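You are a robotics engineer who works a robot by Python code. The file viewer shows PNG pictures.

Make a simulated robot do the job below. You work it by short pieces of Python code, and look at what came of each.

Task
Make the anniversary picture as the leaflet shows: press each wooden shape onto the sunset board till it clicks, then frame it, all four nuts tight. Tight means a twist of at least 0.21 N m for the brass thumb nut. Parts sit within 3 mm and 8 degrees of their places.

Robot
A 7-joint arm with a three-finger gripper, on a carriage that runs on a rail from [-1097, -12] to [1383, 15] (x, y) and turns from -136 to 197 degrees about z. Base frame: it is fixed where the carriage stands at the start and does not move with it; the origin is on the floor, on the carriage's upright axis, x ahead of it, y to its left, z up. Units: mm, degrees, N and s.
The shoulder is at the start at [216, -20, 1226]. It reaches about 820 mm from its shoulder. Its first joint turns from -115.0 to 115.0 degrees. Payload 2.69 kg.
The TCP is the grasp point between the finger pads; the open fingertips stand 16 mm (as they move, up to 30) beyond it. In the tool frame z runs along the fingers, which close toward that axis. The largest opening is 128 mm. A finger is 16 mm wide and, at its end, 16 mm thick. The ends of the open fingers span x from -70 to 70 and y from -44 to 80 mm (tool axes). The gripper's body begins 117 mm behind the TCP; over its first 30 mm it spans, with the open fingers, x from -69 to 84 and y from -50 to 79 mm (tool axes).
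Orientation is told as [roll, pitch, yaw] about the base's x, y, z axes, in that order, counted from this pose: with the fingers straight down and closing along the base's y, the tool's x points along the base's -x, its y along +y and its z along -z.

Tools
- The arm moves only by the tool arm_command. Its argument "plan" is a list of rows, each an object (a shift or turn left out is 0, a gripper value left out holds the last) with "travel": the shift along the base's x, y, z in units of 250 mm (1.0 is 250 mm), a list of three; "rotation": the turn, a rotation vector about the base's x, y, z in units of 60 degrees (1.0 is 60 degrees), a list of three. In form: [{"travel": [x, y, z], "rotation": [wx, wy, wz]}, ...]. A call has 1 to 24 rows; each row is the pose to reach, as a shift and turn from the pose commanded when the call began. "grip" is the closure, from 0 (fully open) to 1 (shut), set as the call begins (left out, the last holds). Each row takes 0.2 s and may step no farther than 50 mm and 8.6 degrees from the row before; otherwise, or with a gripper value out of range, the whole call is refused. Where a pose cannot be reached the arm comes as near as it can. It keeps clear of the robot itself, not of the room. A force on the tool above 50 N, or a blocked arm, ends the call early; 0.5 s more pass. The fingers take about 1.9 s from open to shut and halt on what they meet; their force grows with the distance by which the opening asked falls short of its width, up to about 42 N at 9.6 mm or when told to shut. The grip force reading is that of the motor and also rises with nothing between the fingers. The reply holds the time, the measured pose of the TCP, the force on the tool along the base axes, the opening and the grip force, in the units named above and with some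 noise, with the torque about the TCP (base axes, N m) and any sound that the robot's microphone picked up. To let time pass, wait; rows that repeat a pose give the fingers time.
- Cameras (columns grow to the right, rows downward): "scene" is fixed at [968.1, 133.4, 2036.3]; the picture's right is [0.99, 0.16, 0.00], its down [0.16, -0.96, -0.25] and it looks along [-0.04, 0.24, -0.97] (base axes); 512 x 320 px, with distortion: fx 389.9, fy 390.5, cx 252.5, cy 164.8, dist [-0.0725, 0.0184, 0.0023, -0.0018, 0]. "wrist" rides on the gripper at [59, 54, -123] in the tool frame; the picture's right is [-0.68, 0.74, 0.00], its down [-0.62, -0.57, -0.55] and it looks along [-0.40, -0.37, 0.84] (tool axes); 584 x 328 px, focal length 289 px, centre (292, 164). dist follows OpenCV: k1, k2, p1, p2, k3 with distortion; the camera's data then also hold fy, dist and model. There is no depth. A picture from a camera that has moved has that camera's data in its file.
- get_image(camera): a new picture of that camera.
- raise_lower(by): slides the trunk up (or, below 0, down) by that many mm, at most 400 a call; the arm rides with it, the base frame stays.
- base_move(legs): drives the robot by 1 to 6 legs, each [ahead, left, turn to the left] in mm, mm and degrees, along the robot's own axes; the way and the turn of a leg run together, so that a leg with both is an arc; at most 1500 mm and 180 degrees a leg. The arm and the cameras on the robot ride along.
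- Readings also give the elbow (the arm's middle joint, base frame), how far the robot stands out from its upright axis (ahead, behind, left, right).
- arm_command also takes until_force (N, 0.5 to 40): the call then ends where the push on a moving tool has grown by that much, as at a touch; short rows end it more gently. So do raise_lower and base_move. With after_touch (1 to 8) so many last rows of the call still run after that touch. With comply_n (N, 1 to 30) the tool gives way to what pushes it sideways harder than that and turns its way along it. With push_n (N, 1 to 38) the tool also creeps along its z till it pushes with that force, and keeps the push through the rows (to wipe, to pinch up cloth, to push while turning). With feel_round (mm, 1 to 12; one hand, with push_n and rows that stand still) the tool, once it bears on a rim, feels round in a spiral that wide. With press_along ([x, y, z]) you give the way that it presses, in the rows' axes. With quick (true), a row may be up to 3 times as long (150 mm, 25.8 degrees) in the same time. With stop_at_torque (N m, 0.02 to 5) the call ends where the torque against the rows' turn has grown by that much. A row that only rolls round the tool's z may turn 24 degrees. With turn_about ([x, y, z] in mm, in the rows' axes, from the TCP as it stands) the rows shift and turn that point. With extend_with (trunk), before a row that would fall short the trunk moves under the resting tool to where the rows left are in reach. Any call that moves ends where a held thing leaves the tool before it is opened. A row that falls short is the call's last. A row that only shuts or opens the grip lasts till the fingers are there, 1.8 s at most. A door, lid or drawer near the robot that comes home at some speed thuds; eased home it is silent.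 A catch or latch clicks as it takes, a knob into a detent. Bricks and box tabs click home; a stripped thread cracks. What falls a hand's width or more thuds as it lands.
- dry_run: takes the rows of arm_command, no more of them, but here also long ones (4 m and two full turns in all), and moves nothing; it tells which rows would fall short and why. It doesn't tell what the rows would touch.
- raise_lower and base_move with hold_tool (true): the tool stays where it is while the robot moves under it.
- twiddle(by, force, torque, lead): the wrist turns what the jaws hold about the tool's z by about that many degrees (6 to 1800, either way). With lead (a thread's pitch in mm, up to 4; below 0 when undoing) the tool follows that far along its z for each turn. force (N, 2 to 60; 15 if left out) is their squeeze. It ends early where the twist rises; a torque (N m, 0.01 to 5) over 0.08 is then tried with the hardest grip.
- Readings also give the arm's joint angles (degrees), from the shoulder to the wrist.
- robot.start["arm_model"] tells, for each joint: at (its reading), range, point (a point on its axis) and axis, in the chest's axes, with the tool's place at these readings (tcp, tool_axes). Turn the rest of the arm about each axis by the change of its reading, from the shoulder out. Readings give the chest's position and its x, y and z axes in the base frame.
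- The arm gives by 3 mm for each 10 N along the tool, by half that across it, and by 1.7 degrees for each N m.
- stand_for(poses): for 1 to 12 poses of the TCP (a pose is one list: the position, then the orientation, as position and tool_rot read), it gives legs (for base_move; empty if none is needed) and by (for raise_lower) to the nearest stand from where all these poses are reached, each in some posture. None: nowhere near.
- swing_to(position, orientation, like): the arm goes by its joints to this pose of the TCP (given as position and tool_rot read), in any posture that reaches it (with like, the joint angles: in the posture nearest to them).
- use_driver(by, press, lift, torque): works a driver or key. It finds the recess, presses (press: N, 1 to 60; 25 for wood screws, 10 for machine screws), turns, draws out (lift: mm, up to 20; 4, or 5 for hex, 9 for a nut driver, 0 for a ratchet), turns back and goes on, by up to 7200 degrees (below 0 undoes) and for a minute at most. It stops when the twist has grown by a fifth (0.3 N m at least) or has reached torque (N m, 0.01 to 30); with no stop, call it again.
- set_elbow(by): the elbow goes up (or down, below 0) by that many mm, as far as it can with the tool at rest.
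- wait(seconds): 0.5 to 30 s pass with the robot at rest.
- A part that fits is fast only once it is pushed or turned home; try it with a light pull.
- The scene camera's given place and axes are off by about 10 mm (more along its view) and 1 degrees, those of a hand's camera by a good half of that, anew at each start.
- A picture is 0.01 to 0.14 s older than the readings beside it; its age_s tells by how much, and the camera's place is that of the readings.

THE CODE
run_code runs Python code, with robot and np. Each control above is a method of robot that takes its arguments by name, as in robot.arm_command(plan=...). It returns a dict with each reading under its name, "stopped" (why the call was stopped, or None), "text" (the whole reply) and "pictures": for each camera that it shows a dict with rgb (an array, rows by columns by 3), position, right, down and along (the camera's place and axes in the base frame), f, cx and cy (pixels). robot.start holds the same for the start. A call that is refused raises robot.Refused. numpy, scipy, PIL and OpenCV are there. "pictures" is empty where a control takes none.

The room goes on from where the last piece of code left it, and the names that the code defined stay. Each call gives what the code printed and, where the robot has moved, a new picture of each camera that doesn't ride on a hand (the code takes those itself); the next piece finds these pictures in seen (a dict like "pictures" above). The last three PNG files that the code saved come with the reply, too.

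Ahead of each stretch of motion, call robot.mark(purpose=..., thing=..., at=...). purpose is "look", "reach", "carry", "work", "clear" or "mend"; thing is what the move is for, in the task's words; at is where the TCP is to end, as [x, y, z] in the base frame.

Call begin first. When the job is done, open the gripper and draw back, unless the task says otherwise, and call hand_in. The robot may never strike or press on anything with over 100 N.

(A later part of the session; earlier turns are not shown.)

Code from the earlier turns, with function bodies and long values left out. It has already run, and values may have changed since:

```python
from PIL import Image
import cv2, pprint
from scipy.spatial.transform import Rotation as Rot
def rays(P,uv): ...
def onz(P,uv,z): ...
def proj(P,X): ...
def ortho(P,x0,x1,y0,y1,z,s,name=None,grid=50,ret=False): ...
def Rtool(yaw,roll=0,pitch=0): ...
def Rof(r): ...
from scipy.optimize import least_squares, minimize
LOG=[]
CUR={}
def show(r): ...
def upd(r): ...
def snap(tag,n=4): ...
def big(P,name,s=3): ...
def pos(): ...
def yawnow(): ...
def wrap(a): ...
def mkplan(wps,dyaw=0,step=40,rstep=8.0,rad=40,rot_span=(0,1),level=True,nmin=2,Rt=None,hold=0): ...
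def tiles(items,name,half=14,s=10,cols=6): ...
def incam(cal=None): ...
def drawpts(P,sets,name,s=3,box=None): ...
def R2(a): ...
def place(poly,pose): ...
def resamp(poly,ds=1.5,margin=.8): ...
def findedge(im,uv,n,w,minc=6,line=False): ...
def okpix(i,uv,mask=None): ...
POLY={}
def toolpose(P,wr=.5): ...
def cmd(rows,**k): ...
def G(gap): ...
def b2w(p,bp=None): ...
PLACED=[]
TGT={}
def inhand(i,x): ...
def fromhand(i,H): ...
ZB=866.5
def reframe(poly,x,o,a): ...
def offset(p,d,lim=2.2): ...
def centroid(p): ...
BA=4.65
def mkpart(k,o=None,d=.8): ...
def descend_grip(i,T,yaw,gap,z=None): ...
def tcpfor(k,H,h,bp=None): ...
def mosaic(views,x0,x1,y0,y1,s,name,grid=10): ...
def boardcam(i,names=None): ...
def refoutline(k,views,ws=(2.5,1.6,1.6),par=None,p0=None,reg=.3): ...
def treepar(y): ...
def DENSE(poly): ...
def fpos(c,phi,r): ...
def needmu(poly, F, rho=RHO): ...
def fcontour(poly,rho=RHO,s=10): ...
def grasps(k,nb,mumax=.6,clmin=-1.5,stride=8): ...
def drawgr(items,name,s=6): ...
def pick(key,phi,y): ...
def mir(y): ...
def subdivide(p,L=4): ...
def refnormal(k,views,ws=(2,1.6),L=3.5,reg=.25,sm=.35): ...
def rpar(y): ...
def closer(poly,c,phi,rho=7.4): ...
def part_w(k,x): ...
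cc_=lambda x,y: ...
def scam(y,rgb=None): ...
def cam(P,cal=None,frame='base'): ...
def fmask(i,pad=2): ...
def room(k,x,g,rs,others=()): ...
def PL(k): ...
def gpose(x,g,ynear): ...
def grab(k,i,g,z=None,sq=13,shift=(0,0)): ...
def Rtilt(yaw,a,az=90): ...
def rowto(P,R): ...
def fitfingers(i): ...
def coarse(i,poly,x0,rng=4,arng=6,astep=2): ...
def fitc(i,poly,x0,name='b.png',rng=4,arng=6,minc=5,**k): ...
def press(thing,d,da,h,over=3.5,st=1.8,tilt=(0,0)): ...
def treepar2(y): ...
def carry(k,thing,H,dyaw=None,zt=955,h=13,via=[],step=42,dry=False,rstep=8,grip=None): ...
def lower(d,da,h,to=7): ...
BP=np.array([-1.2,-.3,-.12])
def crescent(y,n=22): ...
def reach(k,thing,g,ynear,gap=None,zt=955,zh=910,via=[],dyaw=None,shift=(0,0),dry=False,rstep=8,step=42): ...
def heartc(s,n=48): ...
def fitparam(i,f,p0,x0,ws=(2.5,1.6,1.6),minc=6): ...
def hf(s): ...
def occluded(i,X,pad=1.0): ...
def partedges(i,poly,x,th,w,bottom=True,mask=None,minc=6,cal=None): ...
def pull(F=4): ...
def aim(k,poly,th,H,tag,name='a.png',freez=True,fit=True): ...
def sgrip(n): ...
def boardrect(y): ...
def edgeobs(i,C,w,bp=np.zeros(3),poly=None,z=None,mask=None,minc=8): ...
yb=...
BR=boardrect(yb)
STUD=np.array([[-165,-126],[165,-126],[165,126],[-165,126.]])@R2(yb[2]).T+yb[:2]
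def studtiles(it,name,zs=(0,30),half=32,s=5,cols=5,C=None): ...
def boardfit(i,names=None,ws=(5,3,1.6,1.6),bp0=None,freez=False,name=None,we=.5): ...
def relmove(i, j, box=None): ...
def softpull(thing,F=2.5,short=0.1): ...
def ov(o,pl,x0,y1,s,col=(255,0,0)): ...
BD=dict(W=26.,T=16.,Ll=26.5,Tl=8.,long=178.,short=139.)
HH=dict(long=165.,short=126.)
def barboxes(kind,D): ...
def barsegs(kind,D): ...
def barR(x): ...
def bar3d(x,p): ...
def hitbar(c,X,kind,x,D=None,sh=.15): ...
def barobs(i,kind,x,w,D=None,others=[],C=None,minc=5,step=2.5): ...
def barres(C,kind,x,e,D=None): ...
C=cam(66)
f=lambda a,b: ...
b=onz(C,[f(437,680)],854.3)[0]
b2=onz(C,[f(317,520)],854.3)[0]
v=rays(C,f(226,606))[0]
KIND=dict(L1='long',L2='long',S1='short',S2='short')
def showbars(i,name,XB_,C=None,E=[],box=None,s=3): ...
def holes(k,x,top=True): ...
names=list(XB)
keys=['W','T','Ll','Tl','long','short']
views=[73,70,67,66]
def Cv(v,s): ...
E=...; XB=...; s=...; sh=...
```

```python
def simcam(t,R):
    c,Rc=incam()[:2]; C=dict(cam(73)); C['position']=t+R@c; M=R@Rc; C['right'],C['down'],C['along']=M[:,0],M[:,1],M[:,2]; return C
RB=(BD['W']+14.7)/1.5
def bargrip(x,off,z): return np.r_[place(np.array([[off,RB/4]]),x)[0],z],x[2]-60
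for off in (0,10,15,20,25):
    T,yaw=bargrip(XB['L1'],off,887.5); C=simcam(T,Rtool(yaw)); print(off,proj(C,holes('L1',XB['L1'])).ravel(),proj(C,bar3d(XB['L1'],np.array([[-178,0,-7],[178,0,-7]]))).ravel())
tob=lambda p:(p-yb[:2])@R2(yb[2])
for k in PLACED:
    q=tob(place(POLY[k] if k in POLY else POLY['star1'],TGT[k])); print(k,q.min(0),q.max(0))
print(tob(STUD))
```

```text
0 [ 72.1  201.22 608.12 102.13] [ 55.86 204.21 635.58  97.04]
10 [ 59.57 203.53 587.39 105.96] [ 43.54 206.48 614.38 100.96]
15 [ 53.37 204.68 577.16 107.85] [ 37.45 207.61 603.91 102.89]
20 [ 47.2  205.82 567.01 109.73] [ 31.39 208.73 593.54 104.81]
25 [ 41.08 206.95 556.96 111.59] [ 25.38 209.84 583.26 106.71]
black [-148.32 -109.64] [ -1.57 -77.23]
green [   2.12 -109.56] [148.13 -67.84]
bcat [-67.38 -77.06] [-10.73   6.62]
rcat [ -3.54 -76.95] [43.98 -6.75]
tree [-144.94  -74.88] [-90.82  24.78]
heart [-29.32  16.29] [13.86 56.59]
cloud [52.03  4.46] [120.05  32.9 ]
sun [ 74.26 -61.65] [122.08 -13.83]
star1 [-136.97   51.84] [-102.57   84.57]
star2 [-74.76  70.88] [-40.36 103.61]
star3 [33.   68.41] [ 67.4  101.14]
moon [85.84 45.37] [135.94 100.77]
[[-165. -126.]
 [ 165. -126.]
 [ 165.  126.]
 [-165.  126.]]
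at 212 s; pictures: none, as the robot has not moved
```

```python
poses=[[1201,478,887,0,0,30.6],[920,293,899,0,0,124.7],[899,544,899,0,0,124.7],[1365,459,887,0,0,30.5],[1322.5,645.8,886,0,0,90],[1447,309,886,0,0,60],[1493,438,882,0,0,60],[1517,612,895,0,0,60],[775,287,912,0,0,90],[1104,315,912,0,0,90],[1083,566,912,0,0,90],[754,539,912,0,0,90]]
r=robot.stand_for(poses=poses); print(r['text'])
print(CUR['text'])
print(robot.start['arm_model'])
```

```text
legs: None
by: None
time: 212.1
position: [1049.7, 500.8, 964.0]
tool_rot: [0.2, -0.1, 72.7]
contact_force: [-0.4, -1.0, 0.3]
moment: [0.03, -0.02, 0.05]
finger_gap: 42.7
gripper_force: 0.1
joint angles: [71.3, -39.4, 55.5, 79.9, -13.7, 51.9, -27.7]
elbow: [952.3, 339.3, 1386.4]
joints allow a turn about the tool's z of: [200.0, -140.0]
trunk travel left (down, up): [-868.0, 122.0]
robot x, y, heading: [671.6, 5.2, 90.9]
stands out: [561.0, 218.0, 1977.0, 923.0]
chest position: [669.8, 7.5, 1250.8]
chest axes: [[-0.0117, 0.9999, 0.0001], [-0.9999, -0.0117, -0.0001], [-0.0001, -0.0001, 1.0]]
{'at': [7.39, -2.34, 17.77, 97.76, -21.36, 76.05, -26.42], 'range': [[-112.0, 112.0], [-135.0, 135.0], [-18.0, 155.0], [2.0, 147.0], [-164.0, 164.0], [-164.0, 164.0], [-172.0, 172.0]], 'point': [[60.0, 0.0, -100.0], [215.7, -20.2, -20.0], [215.7, -20.2, 0.0], [336.3, -30.9, 262.8], [418.4, -38.1, 262.3], [560.9, -50.7, 194.0], [560.9, -50.7, 124.0]], 'axis': [[0.0, 0.0, -1.0], [0.0, 0.0, -1.0], [0.0881, 0.9961, 0.0], [0.0881, 0.9961, 0.0], [0.8989, -0.0795, -0.431], [0.3852, 0.7755, -0.5002], [-0.0001, 0.0, -1.0]], 'slides': [False, False, False, False, False, False, False], 'tcp': [560.9, -50.7, -86.0], 'tool_axes': [[-1.0, 0.0, 0.0001], [0.0, 1.0, 0.0], [-0.0001, 0.0, -1.0]]}
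at 212 s; pictures: scene
```

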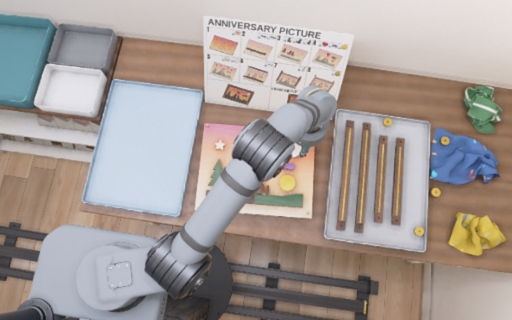

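```python
def sf(ix):
    r=robot.stand_for(poses=[poses[k] for k in ix]); print(ix,r['text'].replace('\n','; '))
for k in range(12): sf([k])
sf([0,1,2,3]); sf([0,1,2,3,4,5,6]); sf([7,11]); sf([7,8]); sf([4,5,6,7]); sf([6,8,9,10,11]); sf([7,9,10])
```

```text
[0] legs: [[-0.1, -150.0, 0.0]]; by: 0.0
[1] legs: []; by: 0.0
[2] legs: []; by: 0.0
[3] legs: [[-0.2, -300.7, 0.0]]; by: 0.0
[4] legs: [[-0.4, -525.7, 0.0], [0.0, 0.0, 30.0]]; by: 0.0
[5] legs: [[-0.2, -300.7, 0.0]]; by: 0.0
[6] legs: [[-0.3, -375.7, 0.0]]; by: 0.0
[7] legs: [[-0.5, -710.4, 0.0], [0.0, 0.0, 30.0]]; by: 0.0
[8] legs: []; by: 0.0
[9] legs: []; by: 0.0
[10] legs: [[-0.1, -150.7, 0.0], [0.0, 0.0, 15.0]]; by: 0.0
[11] legs: []; by: 0.0
[0, 1, 2, 3] legs: [[-0.2, -300.7, 0.0], [0.0, 0.0, 15.0]]; by: 0.0
[0, 1, 2, 3, 4, 5, 6] legs: [[-0.3, -375.7, 0.0], [0.0, 0.0, 30.0]]; by: 0.0
[7, 11] legs: None; by: None
[7, 8] legs: [[-0.4, -525.7, 0.0], [0.0, 0.0, 30.0]]; by: 0.0
[4, 5, 6, 7] legs: [[-0.4, -600.7, 0.0], [0.0, 0.0, 30.0]]; by: 0.0
[6, 8, 9, 10, 11] legs: [[-0.2, -300.7, 0.0], [0.0, 0.0, 15.0]]; by: 0.0
[7, 9, 10] legs: [[-0.4, -525.7, 0.0], [0.0, 0.0, 30.0]]; by: 0.0
at 212 s; pictures: scene
```

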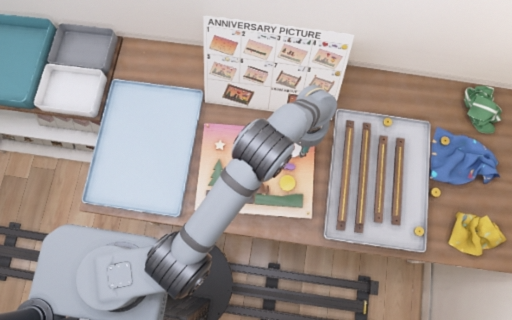

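```python
robot.mark(purpose='reach',thing='long frame bar',at=[1201,478,887])
r=upd(robot.base_move(legs=[[0,-480,0]],hold_tool=True)); show(r); print([l for l in r['text'].split('\n') if l.startswith(('robot x','chest p','trunk','elbow'))])
P=snap('after base move',4); big(P,'a.png',2)
```

```text
t=222.2 pos [1049.4, 501.1, 964.3] rot [0.2, -0.1, 72.6] F [0.3, -0.3, 0.6] M [0.01, 0.0, 0.02] gap 42.7 gf 0.0 q [48.2, -81.5, 47.2, 100.9, -9.6, 37.1, 41.8]  
['elbow: [1133.5, 375.3, 1422.9]', 'trunk travel left (down, up): [-871.0, 119.0]', 'robot x, y, heading: [1146.2, 12.2, 90.7]', 'chest position: [1149.5, 13.2, 1252.8]']
snap 74 after base move [ 980.4  459.4 1088. ] [0. 0. 0.]
at 222 s; pictures: scene, a.png
```

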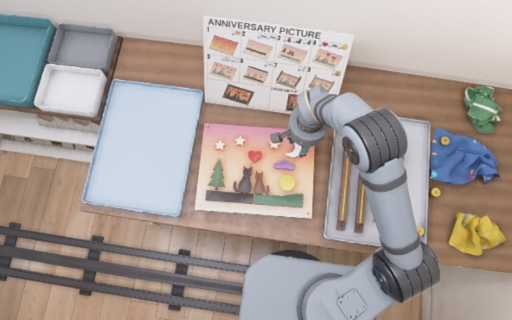

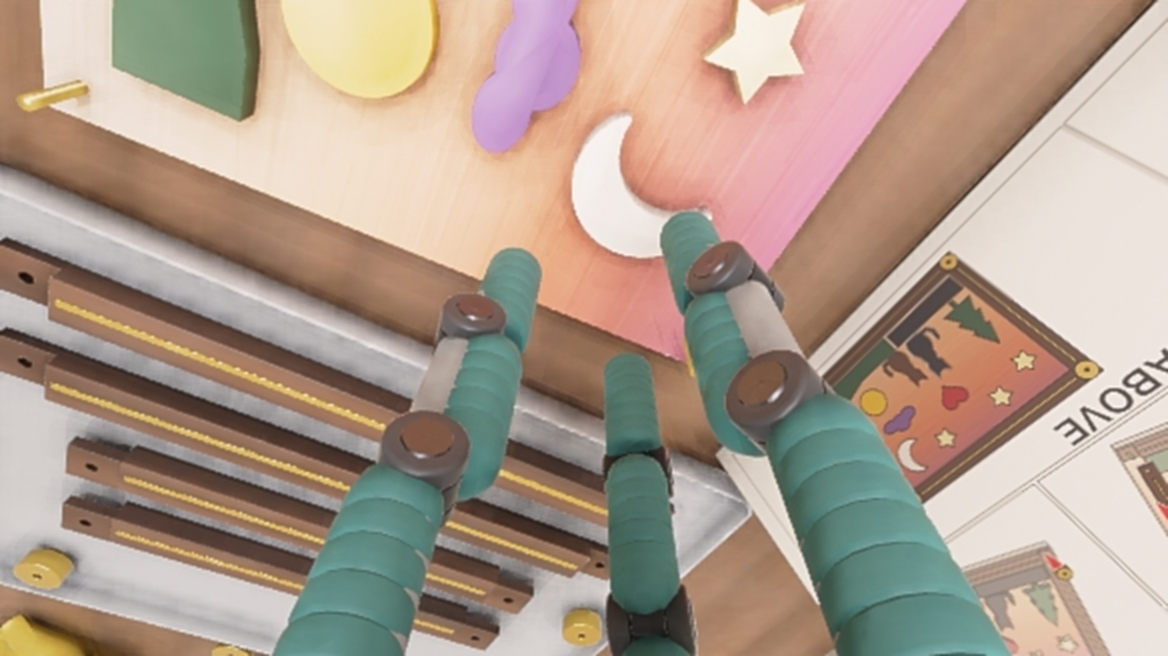

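```python
def fitbar(i,k,x0,free=(0,1,2),ws=(3,2,1.6,1.6),others=[],name=None,C=None,minc=5,box=None,s=3):
    x=np.array(x0,float); free=list(free); C=C or cam(i)
    for w in ws:
        e=barobs(i,KIND[k],x,w,others=others,C=C,minc=minc)
        def res(y): xx=x.copy(); xx[free]=y; return barres(C,KIND[k],xx,e)
        s_=least_squares(res,x[free],loss='cauchy',f_scale=max(.4,w/4)); x[free]=s_.x
    print('bar',k,x,'n',len(s_.fun),'med %.2f'%np.median(np.abs(s_.fun)),'sd',np.sqrt(np.diag(np.linalg.pinv(s_.jac.T@s_.jac)))*.5)
    if name: showbars(i,name,{k:x},C=C,E=[e],box=box,s=s)
    return x
def coarsebar(i,k,x0,rng=4):
    C=cam(i); g=cv2.cvtColor(C['rgb'].astype(np.float32),cv2.COLOR_RGB2GRAY); g=cv2.GaussianBlur(g,(0,0),.8); m=np.hypot(cv2.Sobel(g,cv2.CV_32F,1,0),cv2.Sobel(g,cv2.CV_32F,0,1)); m=np.sqrt(m); m[fmask(i)]=0
    S=barsegs(KIND[k],BD); p=np.vstack([s[0]+(s[1]-s[0])*np.linspace(.05,.95,25 if np.linalg.norm(s[1]-s[0])>60 else 10)[:,None] for s in S]); X=bar3d(x0,p); p=p[~hitbar(C['position'],X,KIND[k],x0)]
    best=(-1,None)
    for da in np.arange(-1,1.01,.25):
        xx=np.array(x0,float); xx[2]+=da; X=bar3d(xx,p)
        for dx in np.arange(-rng,rng+.1,.75):
            for dy in np.arange(-rng,rng+.1,.75):
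                uv=proj(C,X+[dx,dy,0]).astype(np.float32); sc=cv2.remap(m,uv[:,:1],uv[:,1:],cv2.INTER_LINEAR).sum()
                if sc>best[0]: best=(sc,xx+[dx,dy,0,0,0,0])
    return best[1]
def reachbar(k,thing,off,gap=52,zt=950,zh=912,dyaw=None,via=[]):
    T,yaw=bargrip(XB[k],off,zh); p=pos(); dy=wrap(yaw-yawnow()) if dyaw is None else dyaw+wrap(yaw-yawnow()-dyaw)
    u=(T[:2]-p[:2])/np.linalg.norm(T[:2]-p[:2]); z0=max(zt,p[2]-5)
    rows=mkplan([np.r_[p[:2]+u*12,z0]]+via+[np.r_[T[:2]-u*10,zt],T],dy,step=42,rad=45,rot_span=(0,.93),hold=1); txt=robot.dry_run(plan=rows[:24])['text']; print('to',T,yaw,dy,len(rows),txt)
    if 'every row' not in txt or len(rows)>24: return None
    robot.mark(purpose='reach',thing=thing,at=[T[0],T[1],887])
    cmd(rows,grip=G(gap)); P=snap('above '+k,4); i=len(LOG)-1
    XB[k]=fitbar(i,k,coarsebar(i,k,XB[k]),ws=(2,1.6,1.6),others=[(KIND[q],XB[q]) for q in XB if q!=k and q not in LAID],name='a.png')
    return i
LAID=[]
i=reachbar('L1','long frame bar',20)
```

```text
to [1200.65  477.69  912.  ] 30.578309369243954 -42.02169063075604 9 every row is in reach
t=224.3 pos [1200.4, 477.3, 910.6] rot [-0.1, 0.0, 30.9] F [0.4, 0.2, 0.6] M [0.01, -0.03, 0.0] gap 51.2 gf 0.1 q [65.8, -80.2, 52.0, 110.5, -5.0, 20.5, 69.0]  
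   >> joints allow a turn about the tool's z of: [100.0, -240.0]
snap 75 above L1 [1121.1  492.4 1034.7] [0. 0. 0.]
bar L1 [1208.4   458.72   90.63  867.1     0.      0.  ] n 204 med 0.12 sd [0.03 0.09 0.02]
at 224 s; pictures: scene, a.png
```

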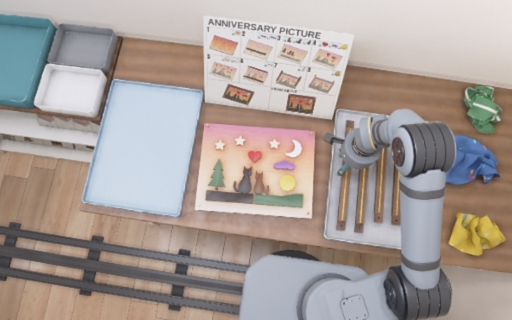

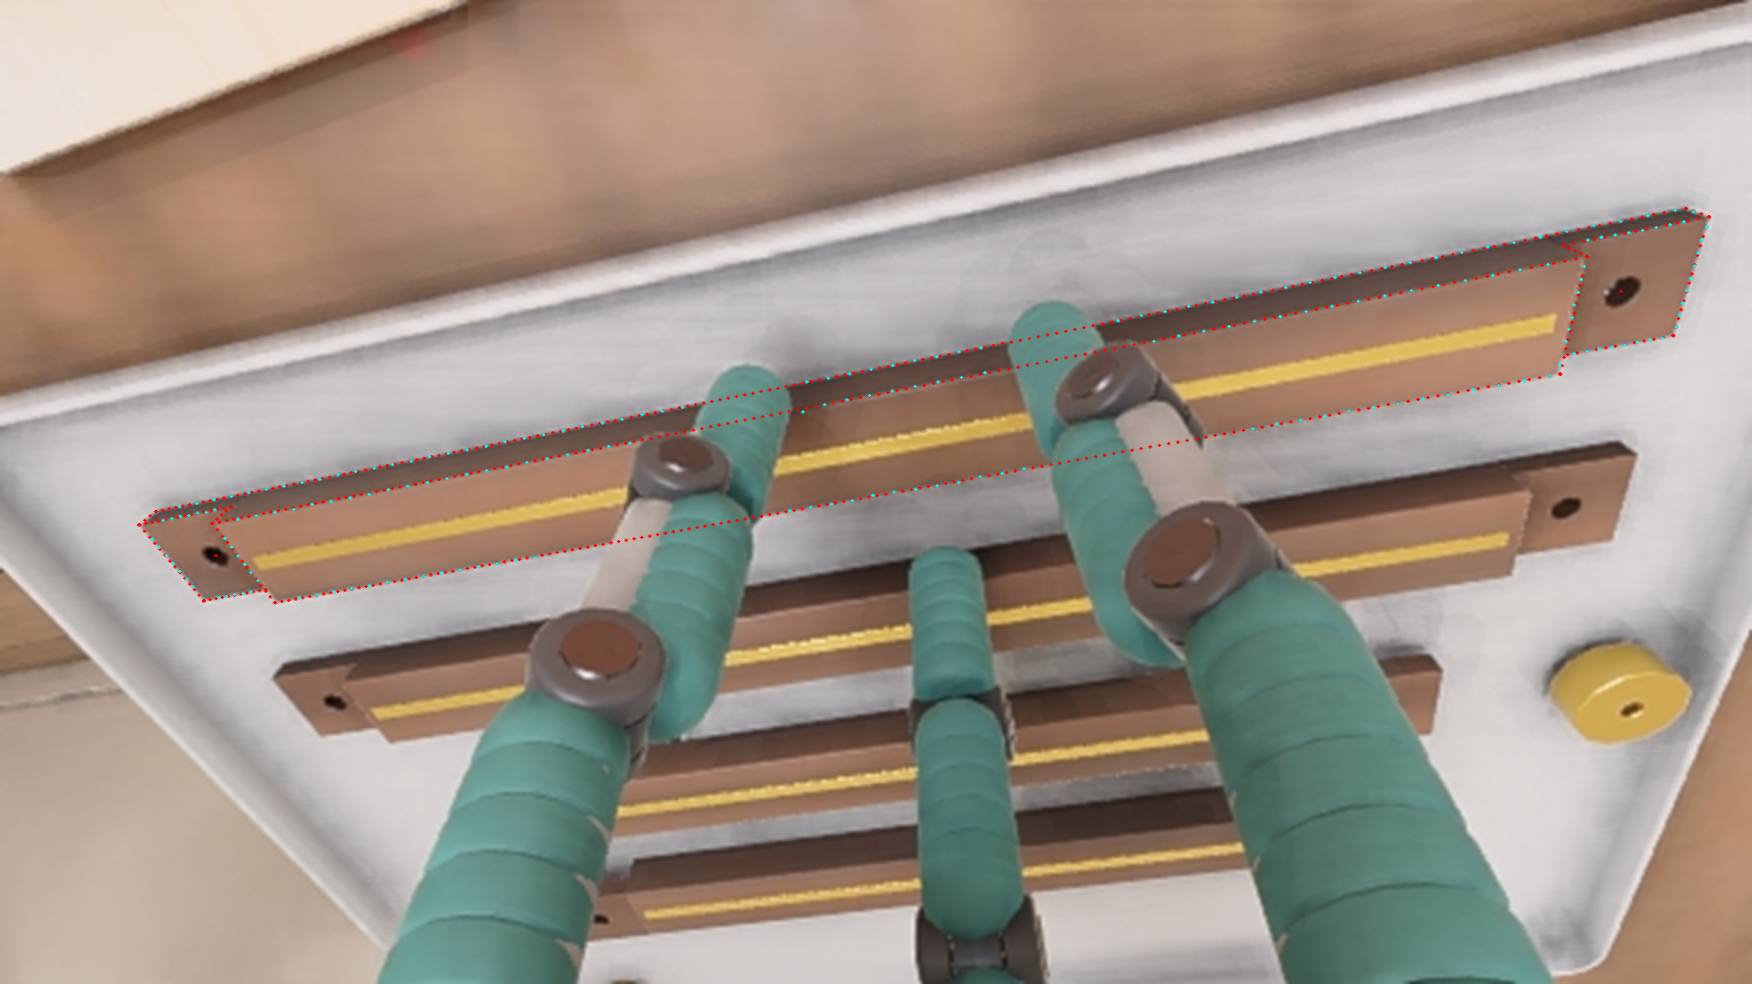

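```python
oth=[(KIND[q],XB[q]) for q in XB if q!='L1']
xf=fitbar(i,'L1',XB['L1'],free=(0,1,2,3,5),ws=(1.6,1.6),others=oth)
xf=fitbar(i,'L1',XB['L1'],free=(0,1,2,3,4),ws=(1.6,1.6),others=oth)
print(toolpose(LOG[i]))
T_=[]
for k in ('L1','L2'):
    xk=fitbar(i,k,XB[k],free=(0,1,2),ws=(2,1.6),others=[(KIND[q],XB[q]) for q in XB if q!=k])
    for hh in holes(k,xk):
        raw,o=ortho(cam(i),hh[0]-8,hh[0]+8,hh[1]-8,hh[1]+8,hh[2],25,None,0,ret=True); o=np.ascontiguousarray(raw[:400,:400]); cv2.circle(o,(200,200),75,(255,0,0),1); cv2.circle(o,(200,200),2,(255,0,0),1); T_.append(o)
Image.fromarray(np.hstack(T_)).save('a.png')
it=[]
for v,k in ((57,3),(52,3),(62,3),(66,2),(73,1),(69,0)):
    bp,dz=(boardfit(v,freez=True) if v not in(69,) else (BP,0)) if False else (BP,0)
    it.append((cam(v),proj(cam(v),np.r_[b2w(STUD[k][None],BP)[0],ZB+13])[0],'%d s%d'%(v,k)))
tiles(it,'b.png',half=28,s=9,cols=3)
```

```text
bar L1 [1208.46  458.73   90.64  867.01    0.      0.24] n 204 med 0.12 sd [0.06 0.09 0.02 0.09 0.28]
bar L1 [1208.39  458.03   90.77  867.14    0.25    0.  ] n 204 med 0.10 sd [0.06 0.37 0.07 0.11 0.13]
(array([1200.51,  477.1 ,  910.93]), array([[-0.86, -0.51,  0.  ],
       [-0.51,  0.86, -0.  ],
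       [ 0.  , -0.  , -1.  ]]))
bar L1 [1208.4   458.72   90.63  867.1     0.      0.  ] n 204 med 0.12 sd [0.03 0.09 0.02]
bar L2 [1263.29  459.4    90.6   867.1     0.      0.  ] n 141 med 0.11 sd [0.05 0.12 0.02]
at 224 s; pictures: a.png, b.png
```

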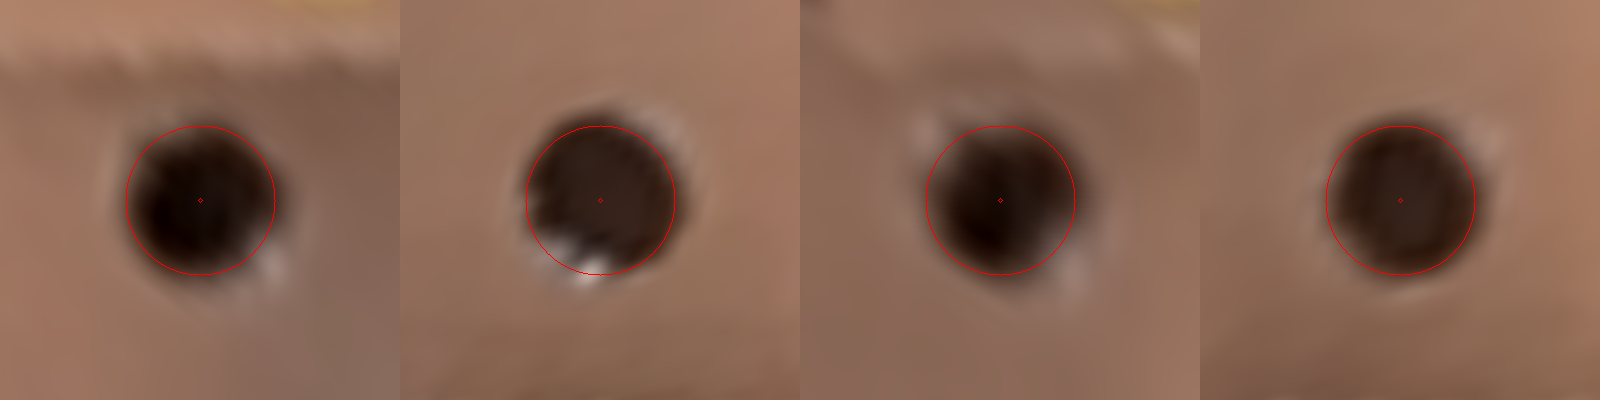

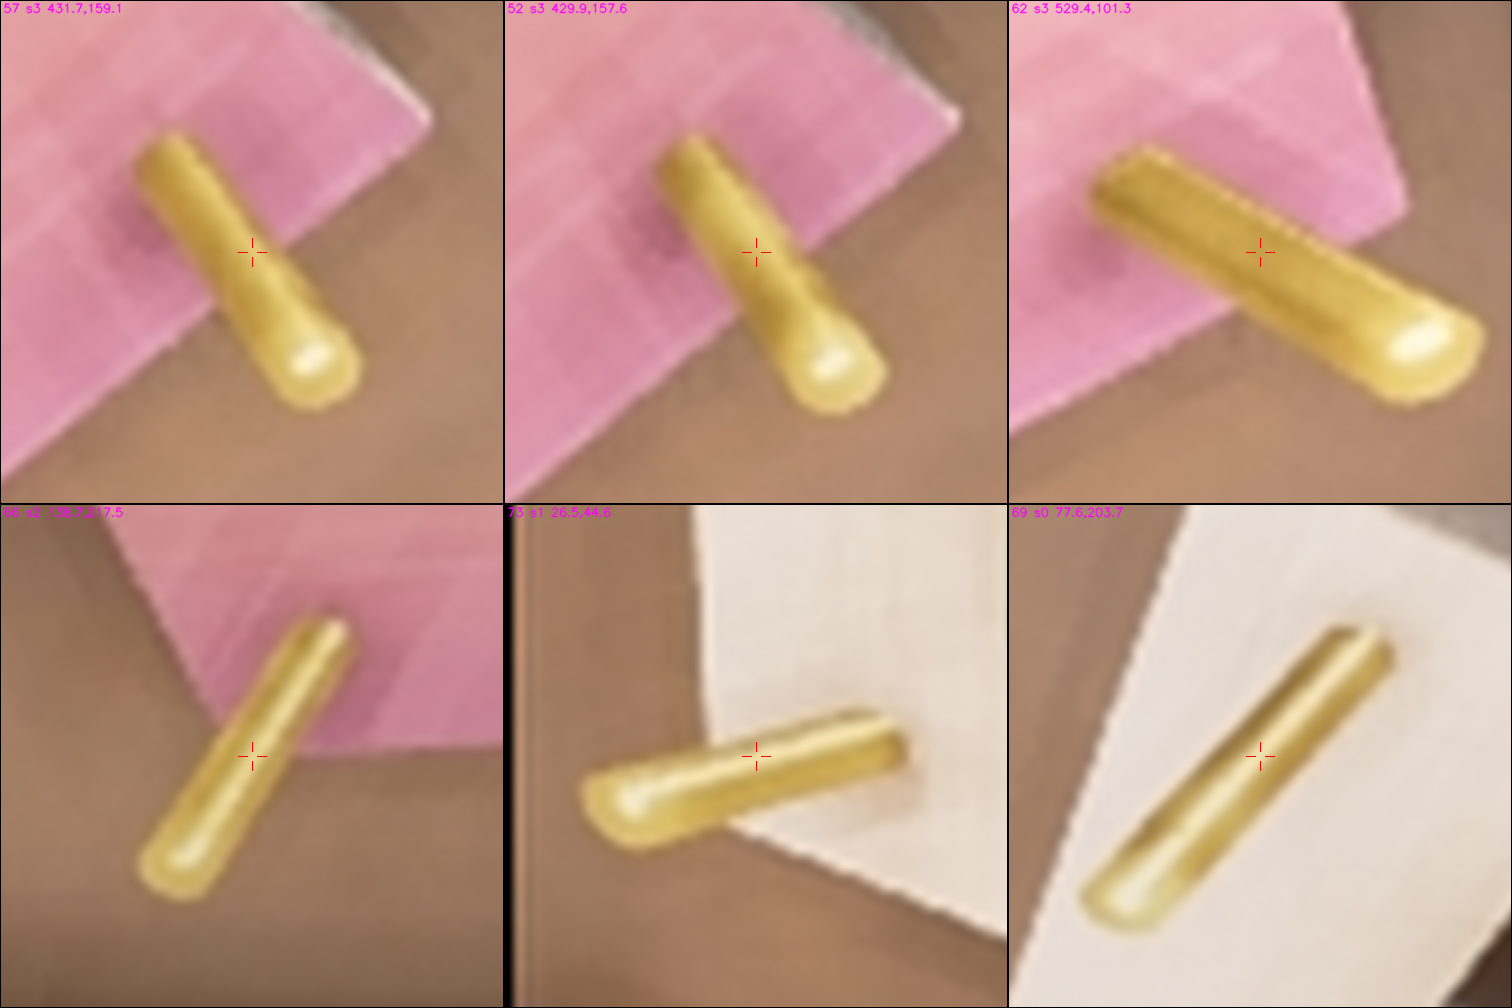

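```python
def studpts(C,b,up,R_,H_):
    # silhouette of a stud with base centre b and axis up: returns 3D points, tangents
    v=C['position']-b; v=v-up*(v@up); dist=np.linalg.norm(v); v/=dist; s=np.cross(up,v); al=np.arccos(min(R_/dist,.99)); P=[];Tg=[];ID=[]
    for sg in (-1,1):
        for z in np.linspace(1.5,H_-2,12): P.append(b+R_*(v*np.cos(al)+sg*s*np.sin(al))+up*z); Tg.append(up); ID.append(0)
    for a in np.radians([-50,-25,0,25,50]):
        P.append(b+R_*(v*np.cos(a)+s*np.sin(a))); Tg.append(-v*np.sin(a)+s*np.cos(a)); ID.append(1)
        P.append(b-R_*(v*np.cos(a)+s*np.sin(a))+up*H_); Tg.append(-v*np.sin(a)+s*np.cos(a)); ID.append(2)
    return np.array(P),np.array(Tg),np.array(ID)
def goldedge(C,uv,nn,w,minc=5):
    im=C['rgb'].astype(np.float32); return findedge(im,uv,nn,w,minc)
def studobs(i,C,b,w,R_,H_,hide=None,up=np.array([0,0,1.]),mask=None):
    if (b-C['position'])@C['along']<30: return None
    P,Tg,ID=studpts(C,b,up,R_,H_); uv=proj(C,P); tg=proj(C,P+Tg*.5)-uv; nn=np.c_[tg[:,1],-tg[:,0]]; nn/=np.linalg.norm(nn,axis=1,keepdims=True)
    ok=okpix(i,uv,mask)
    if hide is not None: ok&=~hide(P)
    if not ok.any(): return None
    ii=np.where(ok)[0]; off,good,_=goldedge(C,uv[ii],nn[ii],w); ii=ii[good]
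    return dict(ii=ii,uv=uv[ii]+nn[ii]*off[good,None],nn=nn[ii],id=ID[ii]) if len(ii) else None
def studres(C,b,R_,H_,e,up=np.array([0,0,1.])): return ((proj(C,studpts(C,b,up,R_,H_)[0][e['ii']])-e['uv'])*e['nn']).sum(1)
out=[];T_=[]
for v,k in ((57,3),(52,3),(62,3),(61,3),(58,3),(66,2),(65,2),(67,2),(73,1),(74,1),(69,0),(68,0),(63,0)):
    C=cam(v); bp=BP.copy(); y=np.r_[b2w(STUD[k][None],BP)[0],2.6,25.5]
    near=lambda e: np.linalg.norm(e['p']-STUD[k],axis=1)<90
    for w in (4,2.5,1.6,1.6):
        e=edgeobs(v,C,w,bp); s_=near(e); e={q:e[q][s_] for q in e}
        s=least_squares(lambda z:((proj(C,np.c_[b2w(e['p'],np.r_[z,BP[2]]),np.full(len(e['p']),ZB)])-e['uv'])*e['nn']).sum(1),bp[:2],loss='cauchy',f_scale=.5); bp[:2]=s.x
    y[:2]=b2w(STUD[k][None],bp)[0]
    for w in (2.2,1.6,1.6):
        es=studobs(v,C,np.r_[y[:2],ZB],w,y[2],y[3]); s=least_squares(lambda z:studres(C,np.r_[z[:2],ZB],z[2],z[3],es),y,loss='cauchy',f_scale=.4); y=s.x
    dlt=(y[:2]-b2w(STUD[k][None],bp)[0])@R2(BA); print(v,k,'bp',bp[:2],'stud off',dlt,'R %.2f H %.2f'%(y[2],y[3]),len(e['p']),len(es['ii']),'med %.2f'%np.median(np.abs(s.fun)))
```

```text
Traceback (most recent call last):
  File "code126", line 26, in <module>
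    e=edgeobs(v,C,w,bp); s_=near(e); e={q:e[q][s_] for q in e}
                            ~~~~^^^
  File "code126", line 24, in <lambda>
    near=lambda e: np.linalg.norm(e['p']-STUD[k],axis=1)<90
                                  ~^^^^^
TypeError: 'NoneType' object is not subscriptable
at 224 s; pictures: none, as the robot has not moved
```

```python
for v,k in ((57,3),(52,3),(62,3),(61,3),(58,3),(66,2),(65,2),(67,2),(73,1),(74,1),(69,0),(68,0),(63,0)):
  try:
    C=cam(v); bp=BP.copy(); y=np.r_[b2w(STUD[k][None],BP)[0],2.6,25.5]
    for w in (4,2.5,1.6,1.6):
        p,n,ix=resamp(BR,1.5,2); sel=np.linalg.norm(p-STUD[k],axis=1)<80; p,n=p[sel],n[sel]
        X=np.c_[b2w(p,bp),np.full(len(p),ZB)]; uv=proj(C,X); tg=proj(C,np.c_[b2w(p+np.c_[-n[:,1],n[:,0]],bp),np.full(len(p),ZB)])-uv; nn=np.c_[tg[:,1],-tg[:,0]]; nn/=np.linalg.norm(nn,axis=1,keepdims=True)
        sep=np.abs(((proj(C,X-[0,0,16])-uv)*nn).sum(1)); fac=((C['position'][:2]-X[:,:2])*n).sum(1)>0; ok=okpix(v,uv)&(~fac|(sep>3))
        off,good,_=findedge(C['rgb'],uv[ok],nn[ok],w,6); e=dict(p=p[ok][good],uv=(uv[ok]+nn[ok]*off[:,None])[good],nn=nn[ok][good],n=n[ok][good])
        s=least_squares(lambda z:((proj(C,np.c_[b2w(e['p'],np.r_[z,BP[2]]),np.full(len(e['p']),ZB)])-e['uv'])*e['nn']).sum(1),bp[:2],loss='cauchy',f_scale=.5); bp[:2]=s.x
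    y[:2]=b2w(STUD[k][None],bp)[0]
    for w in (2.2,1.6,1.6):
        es=studobs(v,C,np.r_[y[:2],ZB],w,y[2],y[3]); s=least_squares(lambda z:studres(C,np.r_[z[:2],ZB],z[2],z[3],es),y,loss='cauchy',f_scale=.4); y=s.x
    dlt=(y[:2]-b2w(STUD[k][None],bp)[0])@R2(BA); print(v,k,'bp',bp[:2],'stud off',dlt,'R %.2f H %.2f'%(y[2],y[3]),(np.abs(e['n'][:,0])>.7).sum(),(np.abs(e['n'][:,1])>.7).sum(),len(es['ii']),'med %.2f'%np.median(np.abs(s.fun)))
  except Exception as ex: print(v,k,'failed',ex)
```

```text
57 3 failed 'NoneType' object is not subscriptable
52 3 failed 'NoneType' object is not subscriptable
62 3 bp [-1.81  0.24] stud off [0.18 1.15] R 2.41 H 25.16 37 49 34 med 0.22
61 3 bp [-1.63  0.89] stud off [0.12 1.09] R 2.39 H 25.05 36 53 34 med 0.17
58 3 failed 'NoneType' object is not subscriptable
code126:3: RuntimeWarning: invalid value encountered in arccos
  v=C['position']-b; v=v-up*(v@up); dist=np.linalg.norm(v); v/=dist; s=np.cross(up,v); al=np.arccos(min(R_/dist,.99)); P=[];Tg=[];ID=[]
66 2 bp [-1.23 -1.42] stud off [0.42 0.14] R 1.80 H 25.82 61 22 34 med 0.06
65 2 bp [-1.56 -0.85] stud off [0.2  0.02] R 1.83 H 26.00 61 18 34 med 0.09
67 2 bp [-0.36 -0.51] stud off [-0.17 -0.05] R 1.80 H 26.59 61 30 34 med 0.08
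73 1 bp [0.56 0.26] stud off [-0.03 -0.94] R 2.46 H 24.99 61 20 33 med 0.17
74 1 bp [0.45 0.47] stud off [-0.07 -0.99] R 2.47 H 24.85 61 22 31 med 0.11
69 0 bp [-0.22 -0.26] stud off [ 1.48 -0.43] R 2.35 H 25.18 45 60 34 med 0.06
68 0 bp [-0.78 -0.78] stud off [ 1.38 -0.42] R 2.37 H 25.02 44 60 34 med 0.07
63 0 bp [-2.22 -0.91] stud off [1.19 0.19] R 2.32 H 24.81 22 60 34 med 0.05
at 224 s; pictures: none, as the robot has not moved
```

```python
def grabbar(k,i,off,tip,gapc=24):
    T,yaw=bargrip(XB[k],off+0,854.3+tip+30); T[:2]=place(np.array([[off,RB/4+.8]]),XB[k])[0]
    r=descend_grip(i,T[:2],yaw,gapc,T[2])
    P=snap(k+' gripped',4); j=len(LOG)-1
    x=fitbar(j,k,coarsebar(j,k,XB[k],2.25),free=(0,1,2,3,4),ws=(2,1.6,1.6),others=[(KIND[q],XB[q]) for q in XB if q!=k and q not in LAID],name='a.png')
    H=inhand(j,x); print('H',H[0],'tips above bar bottom %.1f'%(H[0][2]+BD['T']-30)); return H
H=grabbar('L1',i,20,4.5)
```

```text
t=225.5 pos [1199.0, 478.3, 887.4] rot [-0.2, 0.0, 30.3] F [0.0, -0.3, -0.3] M [0.0, 0.03, 0.03] gap 51.2 gf 0.0 q [65.6, -79.9, 56.0, 109.0, -4.4, 17.6, 70.2]  
   >> joints allow a turn about the tool's z of: [100.0, -240.0]
t=226.4 pos [1201.5, 478.5, 888.9] rot [-0.2, -0.1, 30.3] F [0.6, 0.0, -0.5] M [-0.01, 0.0, 0.02] gap 38.0 gf 39.0 q [65.6, -79.9, 56.0, 109.0, -4.5, 17.6, 70.2]  
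   >> mean force: [0.17, 0.33, 0.23]
   >> joints allow a turn about the tool's z of: [100.0, -240.0]
snap 76 L1 gripped [1122.6  494.1 1011.9] [0. 0. 0.]
bar L1 [1208.94  457.53   90.4   867.48    0.26    0.  ] n 189 med 0.10 sd [0.09 0.39 0.08 0.14 0.13]
H [  4.45 -21.39  21.37] tips above bar bottom 4.2
at 226 s; pictures: scene, a.png
```

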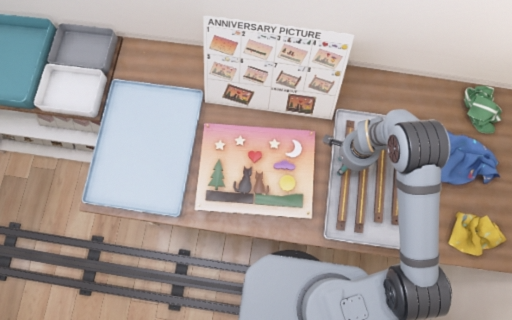

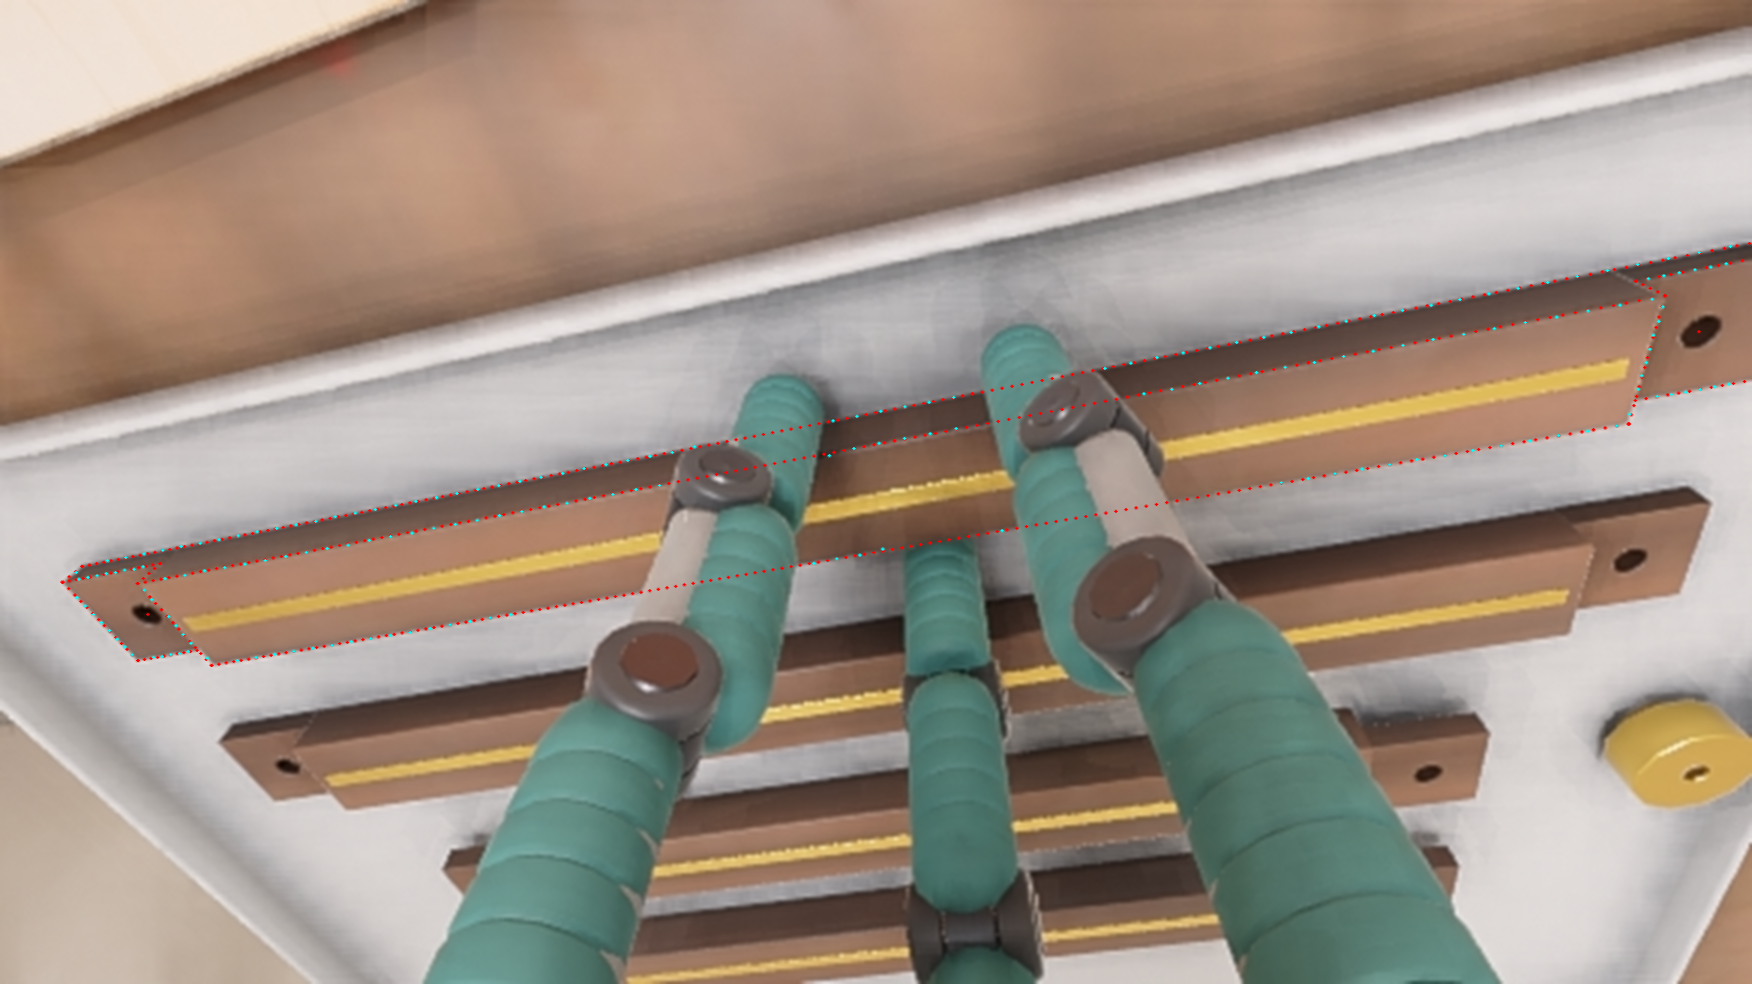

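```python
SR=2.4; SH=25.1
PAIR=dict(L1=(1,0),L2=(2,3),S1=(0,3),S2=(1,2))   # studs for the bar's -x and +x holes
def bartarget(k,S=None):
    S=b2w(STUD,BP) if S is None else S; a,b=S[list(PAIR[k])]; return np.r_[(a+b)/2,np.degrees(np.arctan2(*(b-a)[::-1]))%360]
def carrybar(k,thing,H,h=12,side=4,zt=958,span=(.1,.92),via=[],dry=False):
    tp=bartarget(k); Rp=Rtool(0)@H[1]; a0=np.degrees(np.arctan2(Rp[1,0],Rp[0,0])); yaw=wrap(tp[2]-a0)
    c=np.r_[place(np.array([[0,-side]]),tp)[0],ZB+SH+h+BD['T']-(BD['T']-BD['Tl'] if KIND[k]=='short' else 0)]; T=c-Rtool(yaw)@H[0]
    p=pos(); dy=wrap(yaw-yawnow())
    rows=mkplan([[p[0],p[1],zt]]+via+[[T[0],T[1],zt],T],dy,step=36,rad=36,rot_span=span,hold=1,rstep=7.5)
    txt=robot.dry_run(plan=rows[:24])['text']; print('to',T,yaw,dy,len(rows),txt)
    R0=Rof(CUR); mg=[]
    for r_ in rows:
        t=p+np.array(r_['travel'])*250; R=Rot.from_rotvec(np.radians(np.array(r_['rotation'])*60)).as_matrix()@R0; L=BD[KIND[k]]
        q=(np.array([[a,b,-BD['T']] for a in np.linspace(-L,L,15) for b in (-13,13)])@H[1].T+H[0])@R.T+t
        inl=(q[:,0]>705)&(q[:,0]<1150); mg.append([*t,q[:,2].min(),q[:,1].min(),(622+(q[inl,2]-850)*.59-q[inl,1]).min() if inl.any() else 999])
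    print(np.round(np.array(mg)))
    if dry or 'every row' not in txt or len(rows)>24: return None
    robot.mark(purpose='carry',thing=thing,at=[T[0],T[1],ZB+BD['T']+H[0][2]])
    return cmd(rows)
r=carrybar('L1','long frame bar',H,dry=True)
```

```text
to [917.67 296.24 937.77] 124.54173267997834 94.24173267997833 18 every row is in reach
[[1202.  478.  903.  868.  280.  999.]
 [1201.  478.  930.  895.  280.  999.]
 [1192.  472.  951.  916.  275.  999.]
 [1172.  459.  958.  923.  266.   56.]
 [1150.  446.  958.  923.  259.   67.]
 [1129.  432.  958.  923.  255.   87.]
 [1108.  418.  958.  923.  254.  109.]
 [1087.  405.  958.  923.  256.  133.]
 [1066.  391.  958.  923.  259.  159.]
 [1045.  378.  958.  923.  265.  187.]
 [1023.  364.  958.  923.  273.  216.]
 [1002.  350.  958.  923.  282.  247.]
 [ 981.  337.  958.  923.  292.  279.]
 [ 960.  323.  958.  923.  302.  312.]
 [ 939.  310.  958.  922.  296.  325.]
 [ 919.  297.  951.  916.  278.  328.]
 [ 918.  296.  938.  902.  277.  321.]
 [ 918.  296.  938.  902.  277.  321.]]
at 226 s; pictures: scene
```

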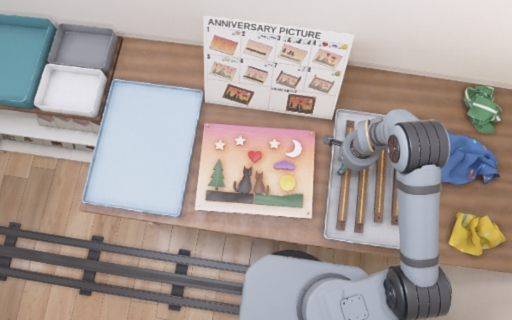

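```python
r=carrybar('L1','long frame bar',H)
P=snap('L1 over studs',5); i=len(LOG)-1; big(P,'b.png',3)
xh=fromhand(i,H); print(xh); xh=fitbar(i,'L1',xh,free=(0,1,2,3,4,5),ws=(2,1.6,1.6),name='a.png'); print(inhand(i,xh)[0],H[0])
```

```text
to [917.67 296.24 937.77] 124.54173267997834 94.24173267997833 18 every row is in reach
[[1202.  478.  903.  868.  280.  999.]
 [1201.  478.  930.  895.  280.  999.]
 [1192.  472.  951.  916.  275.  999.]
 [1172.  459.  958.  923.  266.   56.]
 [1150.  446.  958.  923.  259.   67.]
 [1129.  432.  958.  923.  255.   87.]
 [1108.  418.  958.  923.  254.  109.]
 [1087.  405.  958.  923.  256.  133.]
 [1066.  391.  958.  923.  259.  159.]
 [1045.  378.  958.  923.  265.  187.]
 [1023.  364.  958.  923.  273.  216.]
 [1002.  350.  958.  923.  282.  247.]
 [ 981.  337.  958.  923.  292.  279.]
 [ 960.  323.  958.  923.  302.  312.]
 [ 939.  310.  958.  922.  296.  325.]
 [ 919.  297.  951.  916.  278.  328.]
 [ 918.  296.  938.  902.  277.  321.]
 [ 918.  296.  938.  902.  277.  321.]]
t=230.4 pos [916.4, 295.6, 937.7] rot [0.1, 0.1, 124.3] F [-0.4, 0.6, -0.6] M [0.03, 0.02, -0.01] gap 38.0 gf 41.8 q [38.1, -110.5, 46.4, 114.4, -5.2, 22.1, 32.8]  
   >> joints allow a turn about the tool's z of: [150.0, -360.0]
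snap 77 L1 over studs [ 906.3  215.4 1062. ] [0. 0. 0.]
[ 936.27  303.96 -175.56  916.62   -0.3     0.5 ]
bar L1 [ 937.51  303.91 -175.34  916.99   -1.06    0.84] n 187 med 0.12 sd [0.57 0.08 0.11 0.2  0.27 0.19]
[  5.2  -22.39  20.99] [  4.45 -21.39  21.37]
at 230 s; pictures: scene, b.png, a.png
```

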